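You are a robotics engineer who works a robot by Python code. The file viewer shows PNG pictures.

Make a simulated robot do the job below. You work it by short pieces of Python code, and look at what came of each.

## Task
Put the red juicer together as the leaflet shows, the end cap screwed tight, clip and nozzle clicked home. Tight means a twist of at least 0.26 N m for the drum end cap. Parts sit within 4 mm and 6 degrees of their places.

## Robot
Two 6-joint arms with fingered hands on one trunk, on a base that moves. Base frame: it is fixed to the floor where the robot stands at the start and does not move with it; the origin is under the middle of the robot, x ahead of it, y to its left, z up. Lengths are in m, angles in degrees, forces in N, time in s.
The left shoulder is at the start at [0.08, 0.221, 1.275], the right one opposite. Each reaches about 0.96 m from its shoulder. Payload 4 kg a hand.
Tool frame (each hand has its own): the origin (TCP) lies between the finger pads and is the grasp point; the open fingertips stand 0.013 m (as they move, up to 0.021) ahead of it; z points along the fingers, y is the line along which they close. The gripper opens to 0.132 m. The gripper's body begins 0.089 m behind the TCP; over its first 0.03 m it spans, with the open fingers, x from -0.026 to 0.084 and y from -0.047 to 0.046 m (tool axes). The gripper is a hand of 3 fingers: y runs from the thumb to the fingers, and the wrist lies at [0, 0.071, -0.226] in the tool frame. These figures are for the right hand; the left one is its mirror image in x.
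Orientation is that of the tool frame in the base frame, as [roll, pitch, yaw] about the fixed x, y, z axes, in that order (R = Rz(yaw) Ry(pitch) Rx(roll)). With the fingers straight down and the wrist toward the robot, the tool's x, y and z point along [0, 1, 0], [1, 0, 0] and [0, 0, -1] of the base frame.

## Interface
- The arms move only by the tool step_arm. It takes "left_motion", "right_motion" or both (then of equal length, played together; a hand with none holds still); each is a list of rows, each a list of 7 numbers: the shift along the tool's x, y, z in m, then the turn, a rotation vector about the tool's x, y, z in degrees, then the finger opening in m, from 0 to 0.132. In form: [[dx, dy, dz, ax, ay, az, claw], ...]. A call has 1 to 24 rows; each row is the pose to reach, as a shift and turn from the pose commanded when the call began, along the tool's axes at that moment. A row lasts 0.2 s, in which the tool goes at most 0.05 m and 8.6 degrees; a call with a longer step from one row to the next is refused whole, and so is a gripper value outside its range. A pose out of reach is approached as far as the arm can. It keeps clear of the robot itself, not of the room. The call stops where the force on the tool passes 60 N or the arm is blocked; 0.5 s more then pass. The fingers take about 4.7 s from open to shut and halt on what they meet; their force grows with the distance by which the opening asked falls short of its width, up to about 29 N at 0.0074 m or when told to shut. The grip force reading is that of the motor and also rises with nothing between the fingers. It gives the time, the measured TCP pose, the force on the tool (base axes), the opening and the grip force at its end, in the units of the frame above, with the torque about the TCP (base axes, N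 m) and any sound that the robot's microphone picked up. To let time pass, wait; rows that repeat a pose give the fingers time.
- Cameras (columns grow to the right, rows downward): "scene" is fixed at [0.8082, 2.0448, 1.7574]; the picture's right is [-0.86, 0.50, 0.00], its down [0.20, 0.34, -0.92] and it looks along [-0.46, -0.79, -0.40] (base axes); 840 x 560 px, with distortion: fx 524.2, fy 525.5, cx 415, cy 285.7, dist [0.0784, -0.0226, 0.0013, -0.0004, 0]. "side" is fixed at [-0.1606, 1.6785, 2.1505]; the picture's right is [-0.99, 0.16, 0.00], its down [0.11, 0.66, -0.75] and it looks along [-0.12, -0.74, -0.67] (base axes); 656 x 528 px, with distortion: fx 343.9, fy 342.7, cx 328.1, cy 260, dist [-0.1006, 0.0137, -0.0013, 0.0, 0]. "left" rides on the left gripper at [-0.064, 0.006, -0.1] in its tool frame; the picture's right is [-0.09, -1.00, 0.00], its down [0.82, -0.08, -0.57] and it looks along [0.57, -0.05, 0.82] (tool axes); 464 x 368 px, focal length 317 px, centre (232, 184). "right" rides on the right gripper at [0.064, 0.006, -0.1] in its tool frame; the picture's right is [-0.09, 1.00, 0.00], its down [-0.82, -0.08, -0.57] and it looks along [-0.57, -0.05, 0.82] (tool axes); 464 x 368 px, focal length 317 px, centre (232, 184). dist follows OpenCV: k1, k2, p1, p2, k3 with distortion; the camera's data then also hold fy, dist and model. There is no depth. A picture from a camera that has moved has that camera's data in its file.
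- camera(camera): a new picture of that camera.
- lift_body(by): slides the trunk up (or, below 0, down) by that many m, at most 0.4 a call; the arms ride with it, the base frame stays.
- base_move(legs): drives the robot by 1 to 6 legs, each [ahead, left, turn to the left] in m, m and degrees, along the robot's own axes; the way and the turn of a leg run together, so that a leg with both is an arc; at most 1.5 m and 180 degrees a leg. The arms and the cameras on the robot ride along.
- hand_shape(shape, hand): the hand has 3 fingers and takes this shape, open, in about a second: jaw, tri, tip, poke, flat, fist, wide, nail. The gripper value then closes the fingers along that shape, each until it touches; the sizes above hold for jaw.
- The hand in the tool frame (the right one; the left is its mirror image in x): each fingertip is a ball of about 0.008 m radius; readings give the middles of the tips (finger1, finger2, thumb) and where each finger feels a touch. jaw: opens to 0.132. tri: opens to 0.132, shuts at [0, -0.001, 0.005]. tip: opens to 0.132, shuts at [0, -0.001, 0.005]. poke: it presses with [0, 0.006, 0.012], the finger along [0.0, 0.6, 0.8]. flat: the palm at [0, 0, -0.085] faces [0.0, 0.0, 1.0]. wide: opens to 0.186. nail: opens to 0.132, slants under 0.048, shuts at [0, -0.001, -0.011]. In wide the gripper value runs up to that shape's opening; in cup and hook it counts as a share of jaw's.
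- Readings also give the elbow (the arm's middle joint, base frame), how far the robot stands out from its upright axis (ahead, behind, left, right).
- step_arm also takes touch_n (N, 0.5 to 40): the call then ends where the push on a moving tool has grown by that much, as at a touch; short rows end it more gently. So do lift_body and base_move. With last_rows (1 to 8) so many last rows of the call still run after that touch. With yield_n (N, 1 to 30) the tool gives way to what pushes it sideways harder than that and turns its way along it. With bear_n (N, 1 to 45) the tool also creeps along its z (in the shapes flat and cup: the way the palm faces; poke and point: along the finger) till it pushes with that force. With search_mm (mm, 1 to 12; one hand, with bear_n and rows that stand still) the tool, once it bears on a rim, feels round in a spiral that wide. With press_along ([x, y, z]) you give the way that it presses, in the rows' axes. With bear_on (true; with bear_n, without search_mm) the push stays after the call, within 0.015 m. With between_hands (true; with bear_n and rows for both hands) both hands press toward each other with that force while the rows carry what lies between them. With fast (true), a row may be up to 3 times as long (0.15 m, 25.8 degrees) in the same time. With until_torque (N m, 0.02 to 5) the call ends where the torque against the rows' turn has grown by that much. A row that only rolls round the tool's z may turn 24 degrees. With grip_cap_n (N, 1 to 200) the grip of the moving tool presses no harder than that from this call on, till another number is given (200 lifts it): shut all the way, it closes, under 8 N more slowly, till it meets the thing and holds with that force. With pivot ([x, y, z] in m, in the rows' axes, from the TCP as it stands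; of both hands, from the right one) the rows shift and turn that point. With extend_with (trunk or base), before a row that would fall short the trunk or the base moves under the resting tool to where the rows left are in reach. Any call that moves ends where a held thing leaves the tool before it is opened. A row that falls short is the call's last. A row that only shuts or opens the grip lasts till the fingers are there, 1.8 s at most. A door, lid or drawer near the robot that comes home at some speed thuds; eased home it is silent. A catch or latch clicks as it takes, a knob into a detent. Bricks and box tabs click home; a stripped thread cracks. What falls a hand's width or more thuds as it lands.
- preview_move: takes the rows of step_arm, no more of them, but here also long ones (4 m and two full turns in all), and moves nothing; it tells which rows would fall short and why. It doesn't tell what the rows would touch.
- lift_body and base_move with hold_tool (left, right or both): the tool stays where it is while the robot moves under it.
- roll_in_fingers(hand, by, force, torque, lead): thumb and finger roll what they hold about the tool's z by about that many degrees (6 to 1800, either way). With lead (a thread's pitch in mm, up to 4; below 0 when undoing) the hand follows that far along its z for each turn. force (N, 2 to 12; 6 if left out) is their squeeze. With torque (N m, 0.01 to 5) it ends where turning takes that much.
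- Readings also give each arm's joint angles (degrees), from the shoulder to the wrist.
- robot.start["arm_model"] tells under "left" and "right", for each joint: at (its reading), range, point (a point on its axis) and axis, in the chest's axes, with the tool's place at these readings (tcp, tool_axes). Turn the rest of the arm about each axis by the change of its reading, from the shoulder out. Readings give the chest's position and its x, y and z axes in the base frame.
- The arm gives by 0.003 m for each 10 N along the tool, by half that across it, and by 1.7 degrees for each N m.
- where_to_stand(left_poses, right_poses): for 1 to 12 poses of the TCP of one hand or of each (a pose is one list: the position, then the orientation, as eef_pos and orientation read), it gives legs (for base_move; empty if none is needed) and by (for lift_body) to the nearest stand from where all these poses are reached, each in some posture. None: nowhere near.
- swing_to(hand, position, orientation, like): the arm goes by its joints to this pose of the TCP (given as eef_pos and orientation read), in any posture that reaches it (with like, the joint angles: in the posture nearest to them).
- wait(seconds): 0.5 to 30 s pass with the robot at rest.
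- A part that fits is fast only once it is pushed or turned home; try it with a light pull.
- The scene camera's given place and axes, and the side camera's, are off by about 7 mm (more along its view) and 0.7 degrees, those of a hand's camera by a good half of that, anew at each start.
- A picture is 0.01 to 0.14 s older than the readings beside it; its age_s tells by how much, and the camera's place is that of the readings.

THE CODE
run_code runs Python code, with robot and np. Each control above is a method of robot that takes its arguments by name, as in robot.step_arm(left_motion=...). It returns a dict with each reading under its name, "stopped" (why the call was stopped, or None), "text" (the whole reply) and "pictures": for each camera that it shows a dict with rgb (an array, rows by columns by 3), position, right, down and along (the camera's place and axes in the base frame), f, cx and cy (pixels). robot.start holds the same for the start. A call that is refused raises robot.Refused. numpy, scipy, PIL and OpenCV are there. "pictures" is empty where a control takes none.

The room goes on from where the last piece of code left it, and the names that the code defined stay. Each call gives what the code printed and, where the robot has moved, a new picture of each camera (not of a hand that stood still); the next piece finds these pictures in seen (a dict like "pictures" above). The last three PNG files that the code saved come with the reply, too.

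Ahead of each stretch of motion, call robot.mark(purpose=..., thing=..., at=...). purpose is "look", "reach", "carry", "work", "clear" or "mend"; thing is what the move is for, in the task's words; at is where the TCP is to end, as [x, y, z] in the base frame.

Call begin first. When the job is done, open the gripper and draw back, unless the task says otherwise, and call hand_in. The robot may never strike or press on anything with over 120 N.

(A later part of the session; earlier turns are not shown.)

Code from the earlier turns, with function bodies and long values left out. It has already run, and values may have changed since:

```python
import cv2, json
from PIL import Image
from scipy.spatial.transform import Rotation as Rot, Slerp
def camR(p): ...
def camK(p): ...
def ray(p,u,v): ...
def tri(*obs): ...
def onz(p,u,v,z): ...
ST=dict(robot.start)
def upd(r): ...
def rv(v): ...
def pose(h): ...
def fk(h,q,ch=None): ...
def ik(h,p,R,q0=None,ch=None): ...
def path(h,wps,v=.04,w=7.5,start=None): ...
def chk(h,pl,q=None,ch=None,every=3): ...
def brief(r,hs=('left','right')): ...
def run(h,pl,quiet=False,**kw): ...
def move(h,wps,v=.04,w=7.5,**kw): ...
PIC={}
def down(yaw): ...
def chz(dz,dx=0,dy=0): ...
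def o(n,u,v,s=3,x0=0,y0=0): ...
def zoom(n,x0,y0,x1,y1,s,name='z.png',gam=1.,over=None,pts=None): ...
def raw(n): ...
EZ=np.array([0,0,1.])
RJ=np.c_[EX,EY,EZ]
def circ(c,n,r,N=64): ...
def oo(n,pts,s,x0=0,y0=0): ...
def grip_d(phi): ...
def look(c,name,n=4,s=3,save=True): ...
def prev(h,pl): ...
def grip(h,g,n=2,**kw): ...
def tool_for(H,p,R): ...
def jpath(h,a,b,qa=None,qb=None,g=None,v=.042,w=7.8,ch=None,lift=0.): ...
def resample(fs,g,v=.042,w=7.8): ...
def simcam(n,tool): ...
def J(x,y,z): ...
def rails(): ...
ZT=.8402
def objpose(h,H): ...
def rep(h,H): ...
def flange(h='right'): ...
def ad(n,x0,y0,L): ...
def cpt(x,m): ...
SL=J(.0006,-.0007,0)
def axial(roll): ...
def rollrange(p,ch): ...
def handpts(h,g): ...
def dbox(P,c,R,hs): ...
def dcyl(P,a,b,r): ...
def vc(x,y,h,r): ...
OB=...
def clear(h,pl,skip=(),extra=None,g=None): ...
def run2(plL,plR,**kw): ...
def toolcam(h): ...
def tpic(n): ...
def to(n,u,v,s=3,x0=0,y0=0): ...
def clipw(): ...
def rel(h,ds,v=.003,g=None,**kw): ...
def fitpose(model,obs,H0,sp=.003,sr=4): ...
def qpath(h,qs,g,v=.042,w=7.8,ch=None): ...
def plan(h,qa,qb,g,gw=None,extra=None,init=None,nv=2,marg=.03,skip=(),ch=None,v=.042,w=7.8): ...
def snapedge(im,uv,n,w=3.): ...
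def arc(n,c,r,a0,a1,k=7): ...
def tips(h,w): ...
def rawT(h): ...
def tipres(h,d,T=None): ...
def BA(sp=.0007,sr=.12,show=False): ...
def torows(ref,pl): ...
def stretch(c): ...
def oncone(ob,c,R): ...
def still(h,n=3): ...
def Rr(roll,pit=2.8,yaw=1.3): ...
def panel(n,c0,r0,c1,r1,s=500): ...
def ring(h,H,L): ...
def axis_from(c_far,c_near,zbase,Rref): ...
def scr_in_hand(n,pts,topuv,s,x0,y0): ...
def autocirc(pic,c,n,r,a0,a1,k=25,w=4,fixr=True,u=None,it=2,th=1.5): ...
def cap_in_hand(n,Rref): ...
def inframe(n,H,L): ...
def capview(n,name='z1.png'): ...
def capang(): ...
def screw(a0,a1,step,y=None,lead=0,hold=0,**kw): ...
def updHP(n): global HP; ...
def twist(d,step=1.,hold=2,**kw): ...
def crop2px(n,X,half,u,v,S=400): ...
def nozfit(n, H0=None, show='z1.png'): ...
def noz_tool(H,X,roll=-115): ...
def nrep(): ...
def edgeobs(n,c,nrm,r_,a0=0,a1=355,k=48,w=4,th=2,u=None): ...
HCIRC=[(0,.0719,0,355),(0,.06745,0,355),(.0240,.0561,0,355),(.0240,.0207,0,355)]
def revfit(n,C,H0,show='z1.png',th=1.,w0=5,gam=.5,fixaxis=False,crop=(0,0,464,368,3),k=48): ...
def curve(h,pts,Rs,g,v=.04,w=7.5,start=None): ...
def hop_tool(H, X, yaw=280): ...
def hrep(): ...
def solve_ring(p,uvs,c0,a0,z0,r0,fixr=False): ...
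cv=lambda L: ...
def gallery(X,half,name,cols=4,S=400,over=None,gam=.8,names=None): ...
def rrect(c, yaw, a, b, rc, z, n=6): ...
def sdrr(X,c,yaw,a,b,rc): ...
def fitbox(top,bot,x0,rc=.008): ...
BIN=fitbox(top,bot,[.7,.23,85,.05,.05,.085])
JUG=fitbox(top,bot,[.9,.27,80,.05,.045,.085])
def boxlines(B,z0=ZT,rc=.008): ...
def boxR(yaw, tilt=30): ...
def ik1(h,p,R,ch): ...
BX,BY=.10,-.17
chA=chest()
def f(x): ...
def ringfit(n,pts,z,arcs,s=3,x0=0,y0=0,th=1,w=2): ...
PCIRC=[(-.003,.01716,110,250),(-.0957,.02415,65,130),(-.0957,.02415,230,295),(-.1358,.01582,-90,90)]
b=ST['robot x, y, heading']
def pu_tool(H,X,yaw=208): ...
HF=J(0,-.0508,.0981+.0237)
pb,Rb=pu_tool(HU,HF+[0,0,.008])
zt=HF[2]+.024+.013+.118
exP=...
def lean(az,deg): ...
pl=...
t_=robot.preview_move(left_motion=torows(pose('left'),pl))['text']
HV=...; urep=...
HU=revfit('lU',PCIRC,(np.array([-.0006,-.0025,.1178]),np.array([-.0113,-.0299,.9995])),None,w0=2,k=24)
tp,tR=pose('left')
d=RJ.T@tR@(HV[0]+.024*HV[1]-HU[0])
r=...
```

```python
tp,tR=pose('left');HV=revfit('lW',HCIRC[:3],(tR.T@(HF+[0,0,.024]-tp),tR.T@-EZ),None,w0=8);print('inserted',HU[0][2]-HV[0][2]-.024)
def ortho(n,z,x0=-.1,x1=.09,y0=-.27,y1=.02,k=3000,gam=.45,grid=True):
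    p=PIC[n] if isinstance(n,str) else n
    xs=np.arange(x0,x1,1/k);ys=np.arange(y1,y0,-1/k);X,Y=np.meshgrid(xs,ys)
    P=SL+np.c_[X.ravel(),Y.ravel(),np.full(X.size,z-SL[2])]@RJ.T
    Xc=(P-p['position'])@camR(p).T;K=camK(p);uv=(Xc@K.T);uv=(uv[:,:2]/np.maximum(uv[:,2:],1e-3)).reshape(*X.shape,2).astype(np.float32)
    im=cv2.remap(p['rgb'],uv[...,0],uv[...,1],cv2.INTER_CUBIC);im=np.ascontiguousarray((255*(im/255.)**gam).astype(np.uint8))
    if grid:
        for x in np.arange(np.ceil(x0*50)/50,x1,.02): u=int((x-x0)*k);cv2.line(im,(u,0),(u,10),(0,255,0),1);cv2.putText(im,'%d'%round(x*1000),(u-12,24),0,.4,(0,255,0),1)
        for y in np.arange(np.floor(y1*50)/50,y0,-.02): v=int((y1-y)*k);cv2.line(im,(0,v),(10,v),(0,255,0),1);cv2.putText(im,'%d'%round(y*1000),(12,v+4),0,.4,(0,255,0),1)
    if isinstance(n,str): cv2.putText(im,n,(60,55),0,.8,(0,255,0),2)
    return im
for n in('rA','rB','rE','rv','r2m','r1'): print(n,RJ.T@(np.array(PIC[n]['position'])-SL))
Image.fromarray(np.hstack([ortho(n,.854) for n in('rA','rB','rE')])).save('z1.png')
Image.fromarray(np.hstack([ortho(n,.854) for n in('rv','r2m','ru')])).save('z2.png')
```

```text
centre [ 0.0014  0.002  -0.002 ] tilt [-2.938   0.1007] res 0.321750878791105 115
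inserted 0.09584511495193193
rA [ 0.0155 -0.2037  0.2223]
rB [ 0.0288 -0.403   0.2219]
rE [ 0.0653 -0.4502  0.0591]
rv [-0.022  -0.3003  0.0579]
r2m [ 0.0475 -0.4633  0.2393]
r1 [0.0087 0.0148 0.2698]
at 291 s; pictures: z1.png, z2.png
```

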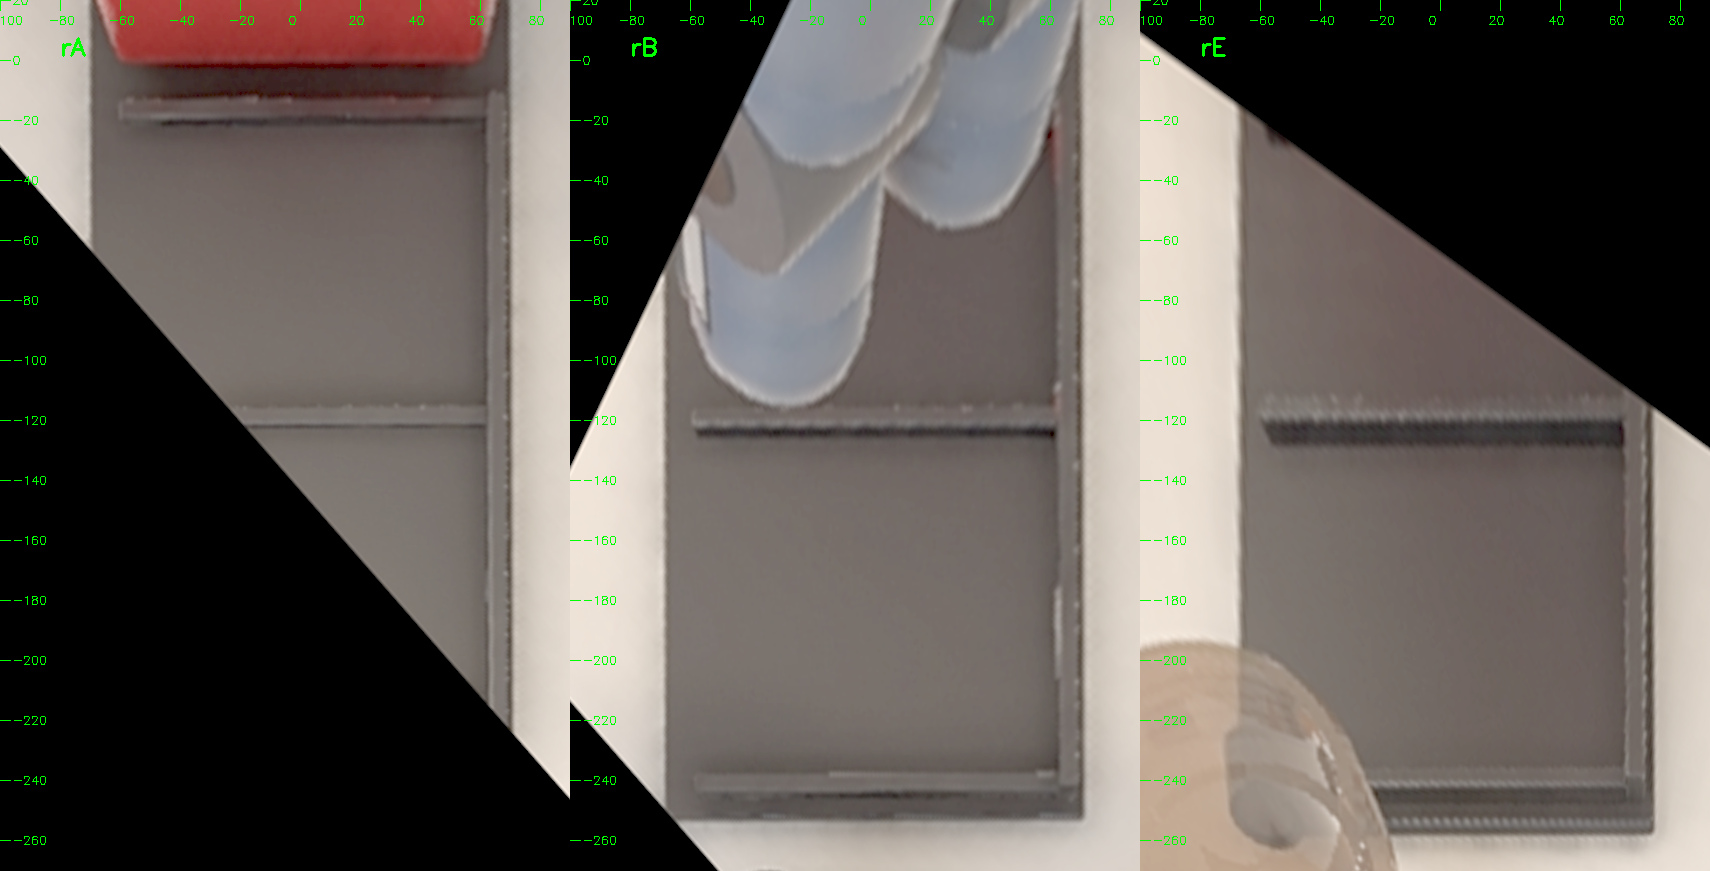

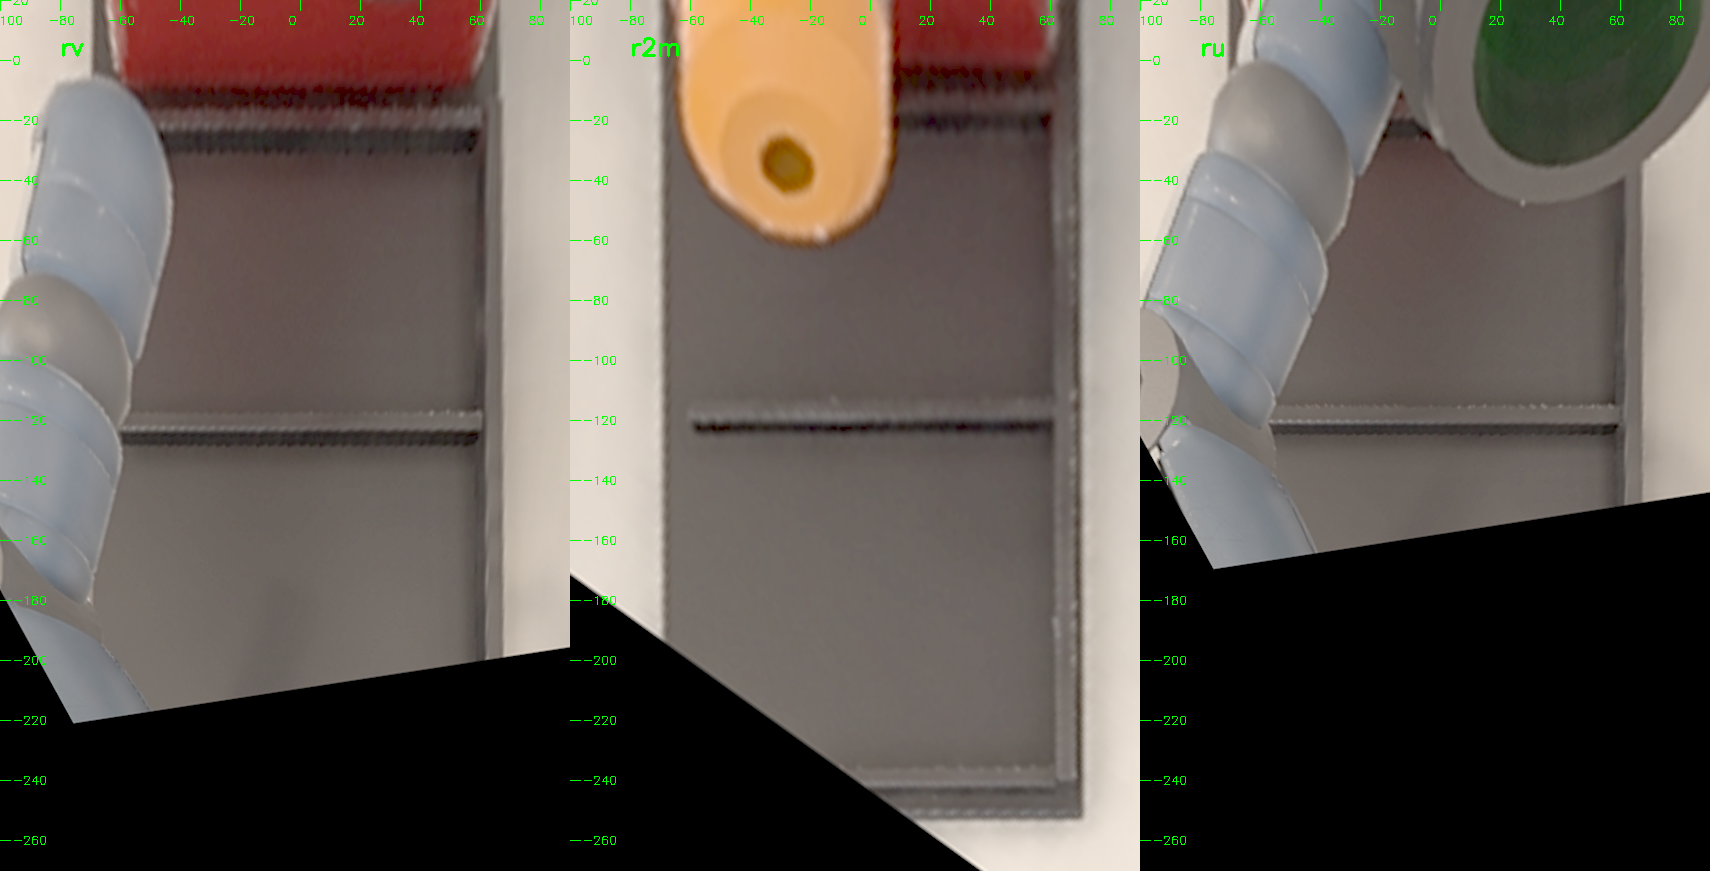

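```python
X,e=tri(o('r2o',815,992),o('r2m',811,987),o('rW',35,520,8,60,230));print('leaf corner?',X,e)
for P in([.87,.08,1.11],[.86,.06,1.1],[.88,.1,1.12],[.8,.1,1.0],[.8,.15,1.0],[.87,.0,1.15]): print(P,OB['leaf'](np.array([P])))
def armclear(h,pl,ch=None,q=None,skip=('table',)):
    q=np.array(ST[h+'_joint angles']) if q is None else np.array(q,float);best={}
    for i,(p,R,g) in enumerate(pl):
        q,e=ik(h,p,R,q,ch);js=np.array(fk(h,q,ch)[2]);P=np.vstack([np.linspace(js[k],js[k+1],6) for k in range(2,6)])
        for k,f in OB.items():
            if k in skip: continue
            d=f(P).min()-.06
            if d<best.get(k,(9,))[0]: best[k]=(round(float(d),3),i)
    print('arm clearance',{k:v for k,v in best.items() if v[0]<.08})
def boxgrip(B,tilt=30,xl=-.036,dz=.013):
    R=boxR(B[2],tilt);c=np.array([B[0],B[1],ZT])+rv([0,0,B[2]])@[xl,0,B[5]-dz];return c-R@[0,-.0004,.0045],R
OB['jug']=lambda P:dbox(P,np.array([JUG[0],JUG[1],ZT+.041]),rv([0,0,JUG[2]]),np.array([.06,.046,.041]))
OB['bin']=lambda P:np.minimum(dbox(P,np.array([BIN[0],BIN[1],ZT+.042]),rv([0,0,BIN[2]]),np.array([.06,.056,.042])),dbox(P,np.array([BIN[0],BIN[1],ZT+.036]),rv([0,0,BIN[2]]),np.array([.086,.007,.036])))
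OB['knob']=lambda P:dcyl(P,HF,HF+[0,0,.046],.016)
pg,Rg=boxgrip(JUG);print(pg)
chL=chz(-.15);pl=[(pg+[0,0,z],Rg,.112) for z in(.05,.025,0)];clear('left',pl);armclear('left',pl,chL,[9,40,0,50,-5,-42,144]);chk('left',pl,np.array([9,40,0,50,-5,-42,144.]),chL,1)
tp,tR=pose('left');pa=tp+[0,0,.042];qa,e=ik('left',pa,tR);ph=pg+[0,0,.195];qb,e=ik('left',ph,Rg,[9,40,0,50,-5,-42,144]);print(qb,e)
pl0=path('left',[(pa,tR,.046)],v=.021);pl1=plan('left',qa,qb,.112,marg=.04);armclear('left',pl0+pl1);chk('left',pl0+pl1);prev('left',pl0+pl1)
rp,rR=pose('right');clear('right',[(rp-[0,0,.15],rR,.19)])
```

```text
leaf corner? [0.8175 0.0058 1.1028] [0.0275, 0.0258, 0.0533]
[0.87, 0.08, 1.11] [0.0097]
[0.86, 0.06, 1.1] [0.0013]
[0.88, 0.1, 1.12] [0.0314]
[0.8, 0.1, 1.0] [0.0261]
[0.8, 0.15, 1.0] [0.0759]
[0.87, 0.0, 1.15] [0.0353]
[0.8858 0.2178 0.9119]
left 3 rows; clearance {'table': (0.052, 2), 'leaf': (0.035, 2), 'bin': (0.038, 2), 'jug': (0.009, 2), 'wall': (0.056, 2)}
arm clearance {'body': (0.06, 2), 'leaf': (0.012, 2)}
0 [0.886 0.218 0.962] [  8.  39.   0.  62.  -4. -53. 144.] err0.0 dq12 elb [0.44 0.09 1.13] wr [0.78 0.13 1.16]
1 [0.886 0.218 0.937] [  8.  39.   0.  58.  -4. -49. 144.] err0.0 dq4 elb [0.44 0.08 1.13] wr [0.78 0.13 1.13]
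2 [0.886 0.218 0.912] [  8.  39.   0.  54.  -5. -44. 145.] err0.0 dq4 elb [0.44 0.08 1.13] wr [0.78 0.13 1.11]
[  8.0687  39.0748   0.      61.0599  -4.2582 -51.9333 143.8438] 1.7362892023314816e-13
left 15 rows; clearance {'leaf': (0.039, 9), 'wall': (0.056, 14), 'hopper': (0.019, 0), 'knob': (0.042, 0)}
[[ -30.   17.    0.  117.   20. -100.  158.]
 [ -24.   23.    0.  103.  -10.  -88.  137.]
 [ -11.   29.    0.   85.  -18.  -68.  129.]
 [   8.   39.    0.   61.   -4.  -52.  144.]]
[[0.6, -0.2, 1.18], [0.69, -0.12, 1.18], [0.77, -0.03, 1.19], [0.84, 0.06, 1.18], [0.88, 0.16, 1.13]]
arm clearance {}
0 [ 0.57  -0.216  1.162] [-30.  15.   0. 116.  20. -97. 157.] err0.0 dq3 elb [ 0.3  -0.02  1.19] wr [ 0.54 -0.16  1.39]
3 [ 0.634 -0.173  1.176] [-28.  19.   0. 112.   8. -97. 150.] err0.0 dq6 elb [ 0.32 -0.03  1.2 ] wr [ 0.57 -0.16  1.4 ]
6 [ 0.72  -0.091  1.182] [-24.  23.   0. 104.  -9. -89. 138.] err0.0 dq5 elb [ 0.34 -0.03  1.21] wr [ 0.62 -0.15  1.39]
9 [ 0.797 -0.002  1.188] [-17.  26.   0.  93. -18. -77. 130.] err0.0 dq5 elb [ 0.37 -0.01  1.23] wr [ 0.67 -0.11  1.36]
12 [0.858 0.094 1.164] [ -7.  31.   0.  80. -17. -64. 131.] err0.0 dq5 elb [0.4  0.02 1.24] wr [ 0.73 -0.02  1.33]
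15 [0.884 0.19  1.119] [  5.  37.   0.  65.  -7. -54. 140.] err0.0 dq4 elb [0.44 0.07 1.27] wr [0.78 0.09 1.31]
16 [0.886 0.218 1.107] [  8.  39.   0.  61.  -4. -52. 144.] err0.0 dq4 elb [0.44 0.08 1.28] wr [0.78 0.13 1.3 ]
every row is in reach
left fingertips at the last pose, as now bent (base frame): [[0.874, 0.238, 1.11], [0.867, 0.218, 1.098], [0.9, 0.218, 1.105]]
right 1 rows; clearance {}
at 291 s; pictures: scene, side
```

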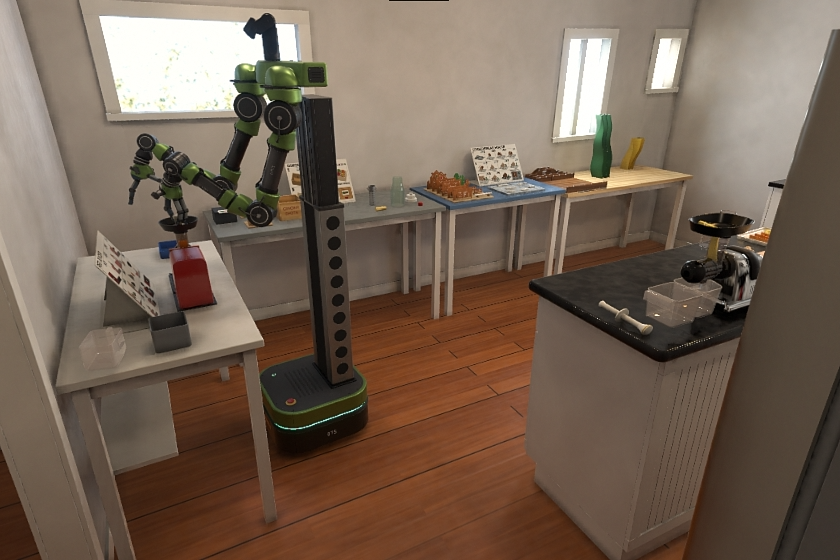

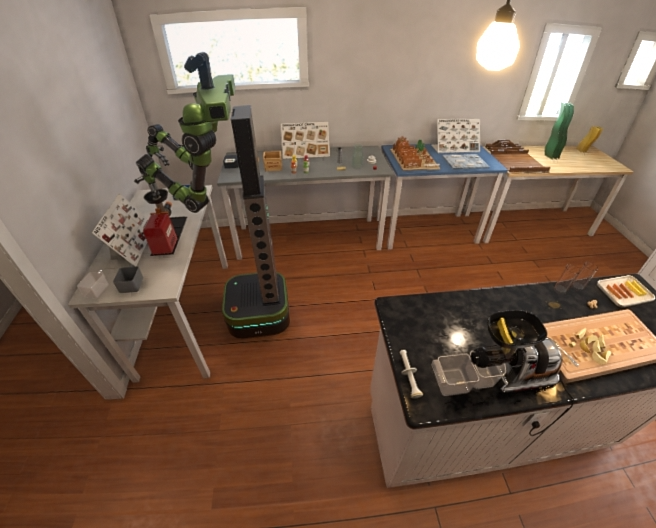

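```python
for ob in (o('r2m',811,987),o('r2m',408,932),o('r2m',566,287),o('lQ',900,226)):
    c,d=ray(*ob);P=c+np.linspace(.1,1,1801)[:,None]*d;v=OB['leaf'](P);i=np.argmax(v<max(v.min(),0)+.0005);print(P[i],v.min())
print(tri(o('r2m',811,987),o('rv',1290,25)))
for tilt in(30,24,20):
    pg,Rg=boxgrip(JUG,tilt);pl=[(pg+[0,0,z],Rg,.112) for z in(.05,0)];clear('left',pl);armclear('left',pl,chL,[9,40,0,50,-5,-42,144]);q,e=ik('left',pg,Rg,[9,40,0,50,-5,-42,144],chL);print(q.round(0),np.round(fk('left',q,chL)[2],3).tolist())
look('scene','sc2',save=False);js=np.array(fk('left',np.array(ST['left_joint angles']))[2])
qq,_=ik('left',*PIC['lR']['tool'],[42,6,0,99,38,-91,113],chA);js=np.array(fk('left',qq,chA)[2])
zoom('r2m',300,220,464,368,7,'z1.png',.8,over=[circ(j,j-np.array(PIC['r2m']['position']),.06) for j in js[5:]]);
```

```text
[0.864  0.0695 1.1064] 0.0009912557793400366
[ 0.8419 -0.3492  1.1051] -0.0032284385700673823
[ 0.6918 -0.3404  0.8452] -0.0022875655292620978
[0.7167 0.0784 0.8483] -0.0025465765799812523
(array([0.8678, 0.0748, 1.104 ]), [0.0021, 0.0021])
left 2 rows; clearance {'table': (0.052, 1), 'leaf': (0.035, 1), 'bin': (0.038, 1), 'jug': (0.009, 1), 'wall': (0.056, 1)}
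arm clearance {'body': (0.06, 1), 'leaf': (0.012, 1)}
[  8.  39.   0.  54.  -5. -44. 145.] [[0.18, 0.047, 1.499], [0.18, 0.047, 1.396], [0.25, 0.057, 1.309], [0.443, 0.085, 1.129], [0.553, 0.1, 1.096], [0.783, 0.133, 1.107], [0.834, 0.144, 1.061]]
left 2 rows; clearance {'table': (0.053, 1), 'leaf': (0.049, 1), 'bin': (0.038, 1), 'jug': (0.009, 1), 'wall': (0.055, 0)}
arm clearance {'body': (0.076, 1), 'leaf': (0.028, 1)}
[ 10.  41.   0.  52.   2. -47. 142.] [[0.18, 0.047, 1.499], [0.18, 0.047, 1.396], [0.253, 0.06, 1.311], [0.452, 0.095, 1.139], [0.561, 0.114, 1.107], [0.79, 0.153, 1.118], [0.84, 0.16, 1.069]]
left 2 rows; clearance {'table': (0.054, 1), 'leaf': (0.059, 1), 'bin': (0.039, 1), 'jug': (0.009, 1), 'wall': (0.055, 1)}
arm clearance {'leaf': (0.039, 1)}
[ 11.  43.   0.  50.   7. -49. 141.] [[0.18, 0.047, 1.499], [0.18, 0.047, 1.396], [0.255, 0.062, 1.314], [0.458, 0.102, 1.147], [0.567, 0.123, 1.114], [0.795, 0.167, 1.124], [0.843, 0.171, 1.074]]
at 291 s; pictures: z1.png
```

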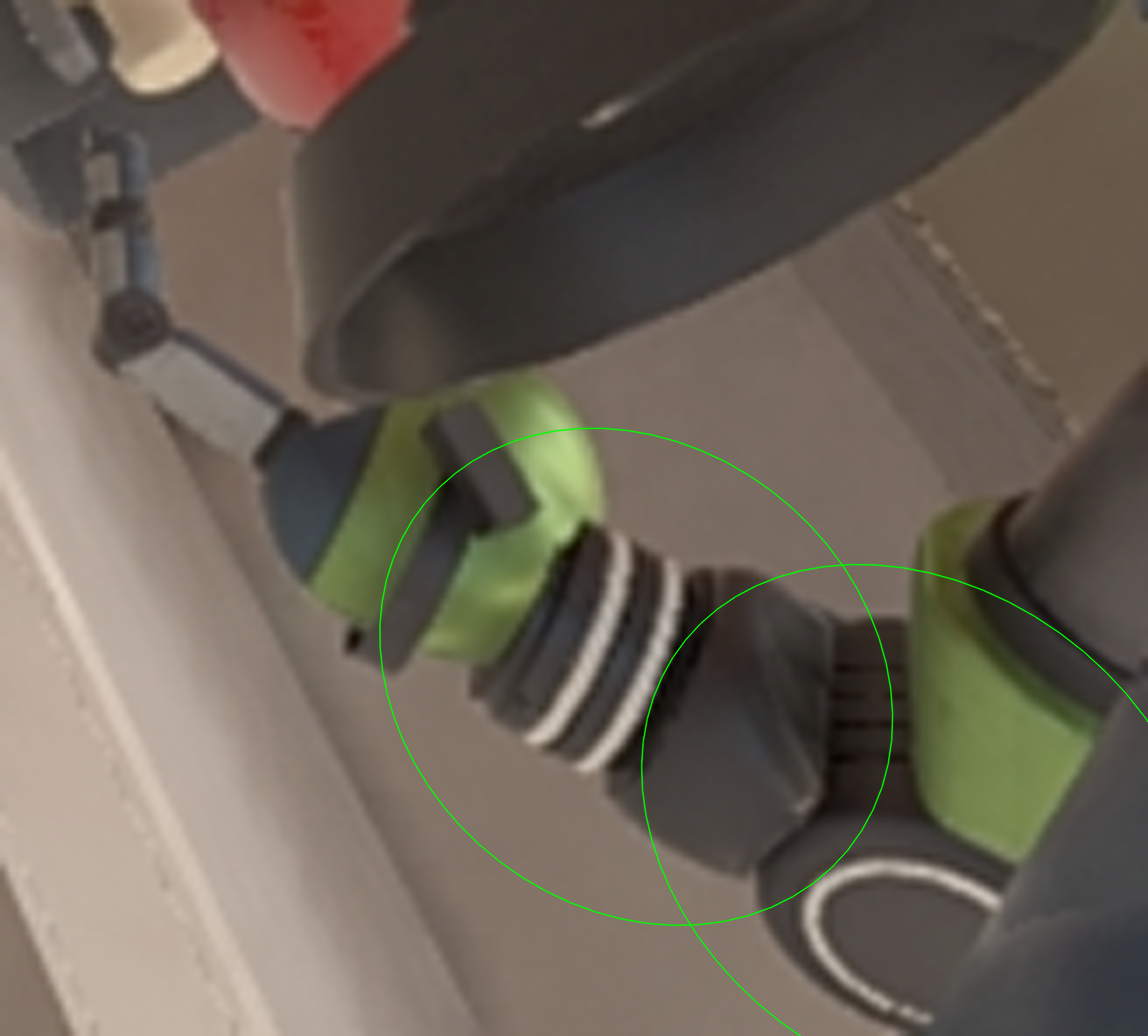

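```python
TILT=27;pg,Rg=boxgrip(JUG,TILT);ph=pg+[0,0,.195];qb,e=ik('left',ph,Rg,[9,40,0,50,-5,-42,144]);print(qb,e)
pl1=plan('left',qa,qb,.112,marg=.045);armclear('left',pl0+pl1)
robot.mark(purpose='clear',thing='pusher',at=pa.tolist())
grip('left',.046,1,grip_cap_n=200)
r=run('left',pl0);look('left','lX',save=False)
if not r['stopped']:
    robot.mark(purpose='reach',thing='jug',at=pg.tolist())
    r=run('left',pl1);look('left','lY');look('right','r2p',save=False)
a=zoom('lX',50,0,414,300,2,None,.6);b=zoom('r2p',330,180,464,300,5,None,.6);Image.fromarray(np.hstack([a,b])).save('z1.png')
```

```text
[  8.9559  40.1157   0.      60.1618  -1.1054 -53.4009 143.2564] 4.4513322397782654e-13
left 14 rows; clearance {'leaf': (0.045, 8), 'wall': (0.055, 13), 'hopper': (0.027, 0), 'knob': (0.045, 0)}
[[ -30.   17.    0.  117.   20. -100.  158.]
 [ -12.   25.    0.  104.   12.  -90.  153.]
 [  -0.   33.    0.   85.    5.  -73.  149.]
 [   9.   40.    0.   60.   -1.  -53.  143.]]
[[0.6, -0.19, 1.18], [0.69, -0.11, 1.19], [0.77, -0.02, 1.18], [0.84, 0.07, 1.16], [0.88, 0.18, 1.12]]
arm clearance {}
t 293.2 stopped: None
left eef_pos=[0.5677, -0.2143, 1.1421] orientation=[178.3, -0.7, -152.1] wrist_force=[0.3, 0.6, -0.8] moment=[0.04, 0.01, 0.01] width=0.0451 grip_force=0.1 joint angles=[-29.7, 12.7, 0.0, 115.8, 19.8, -94.5, 155.7]
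   left_mean force : [-0.24, -0.05, 0.28]
   right_mean force : [-0.23, -0.17, -0.05]
   left joints allow a turn about the tool's z of : [50.0, -20.0]
[[-0.0119, 0.0306, 0.0068], [0.0124, 0.0317, 0.0051], [-0.0005, -0.0314, 0.0043]]
t 294.0 stopped: None
left eef_pos=[0.5705, -0.217, 1.1809] orientation=[178.3, -0.6, -152.1] wrist_force=[-0.3, 0.0, 0.2] moment=[-0.02, -0.02, 0.03] width=0.0451 grip_force=0.1 joint angles=[-29.9, 16.7, 0.0, 118.2, 20.0, -100.3, 157.9]
   left joints allow a turn about the tool's z of : [40.0, -10.0]
t 298.1 stopped: None
left eef_pos=[0.8828, 0.2221, 1.1096] orientation=[180.0, 27.0, -108.0] wrist_force=[0.0, 0.1, 0.9] moment=[-0.03, -0.01, 0.01] width=0.1113 grip_force=0.0 joint angles=[9.2, 39.2, 0.0, 63.1, -1.1, -55.2, 143.1]
   left joints allow a turn about the tool's z of : [80.0, -20.0]
at 298 s; pictures: scene, left, side, lY.png, z1.png
```

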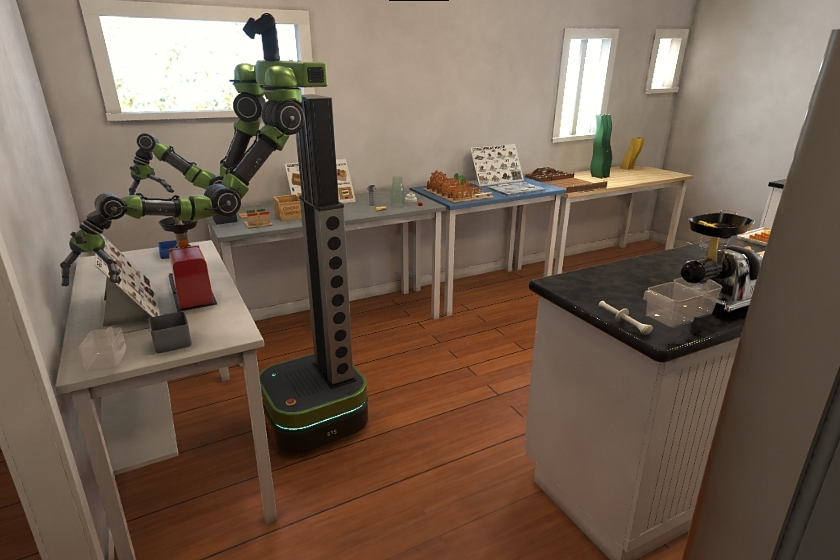

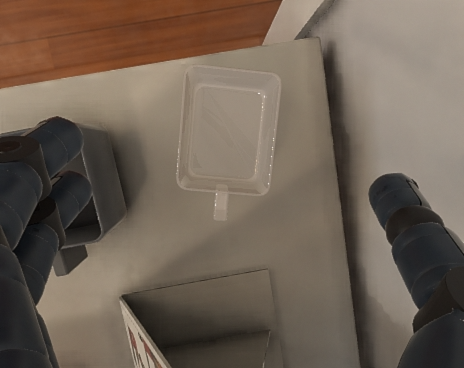

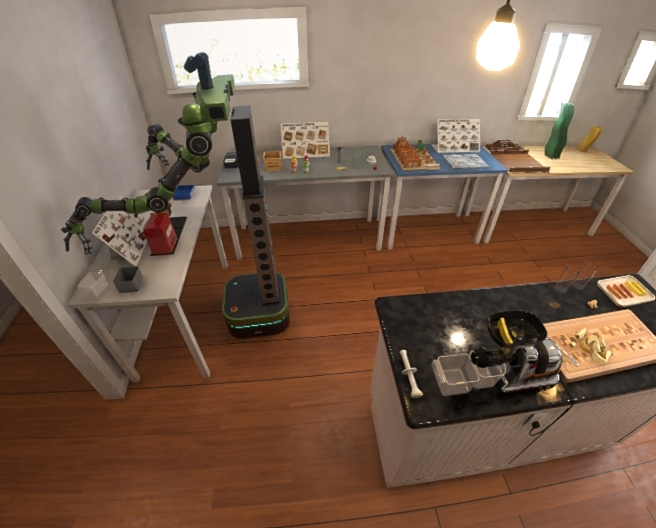

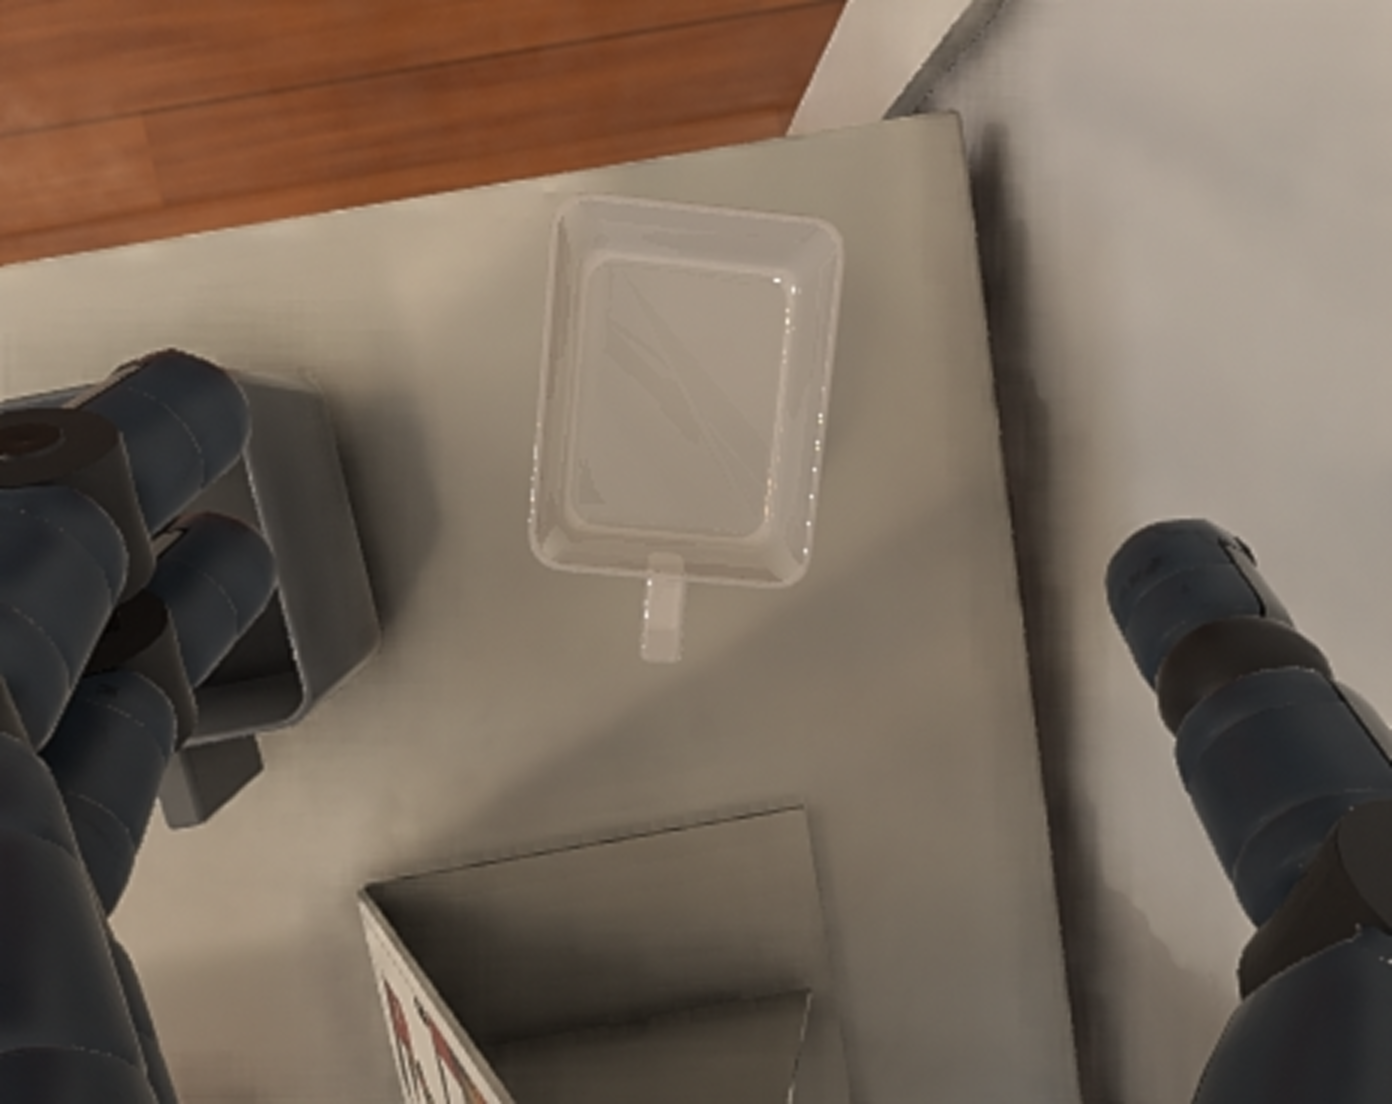

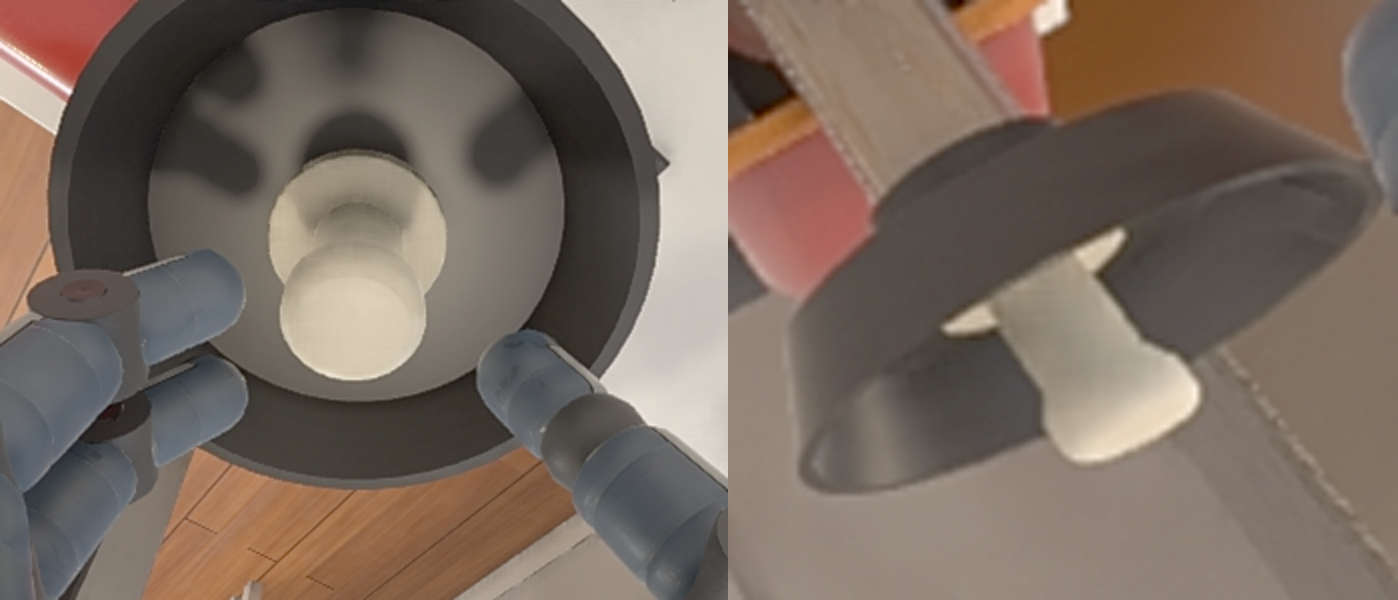

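```python
print('wall/table back',onz(*o('lY',960,115),ZT),onz(*o('lY',1080,1100),ZT))
r=upd(robot.lift_body(by=-.15));brief(r)
look('left','lZ',6);look('right','r2q')
zoom('lZ',90,0,380,290,4,'z1.png',1.4,over=boxlines(JUG));
```

```text
wall/table back [1.0276 0.3289 0.8402] [ 1.0007 -0.1043  0.8402]
t 300.6 stopped: None
left eef_pos=[0.8832, 0.2209, 0.9607] orientation=[-179.9, 27.0, -107.9] wrist_force=[0.4, -0.2, -0.1] moment=[0.02, 0.0, 0.03] width=0.1113 grip_force=0.1 joint angles=[9.2, 39.2, 0.0, 62.9, -1.1, -55.1, 143.1]
right eef_pos=[0.62, -0.541, 1.0172] orientation=[162.0, 18.3, -122.3] wrist_force=[0.1, 0.1, 0.5] moment=[0.02, 0.03, -0.01] width=0.1652 grip_force=0.1 joint angles=[28.1, 20.0, 0.0, 109.3, 15.9, -104.4, -164.8]
at 301 s; pictures: scene, right, left, side, lZ.png, r2q.png, z1.png
```

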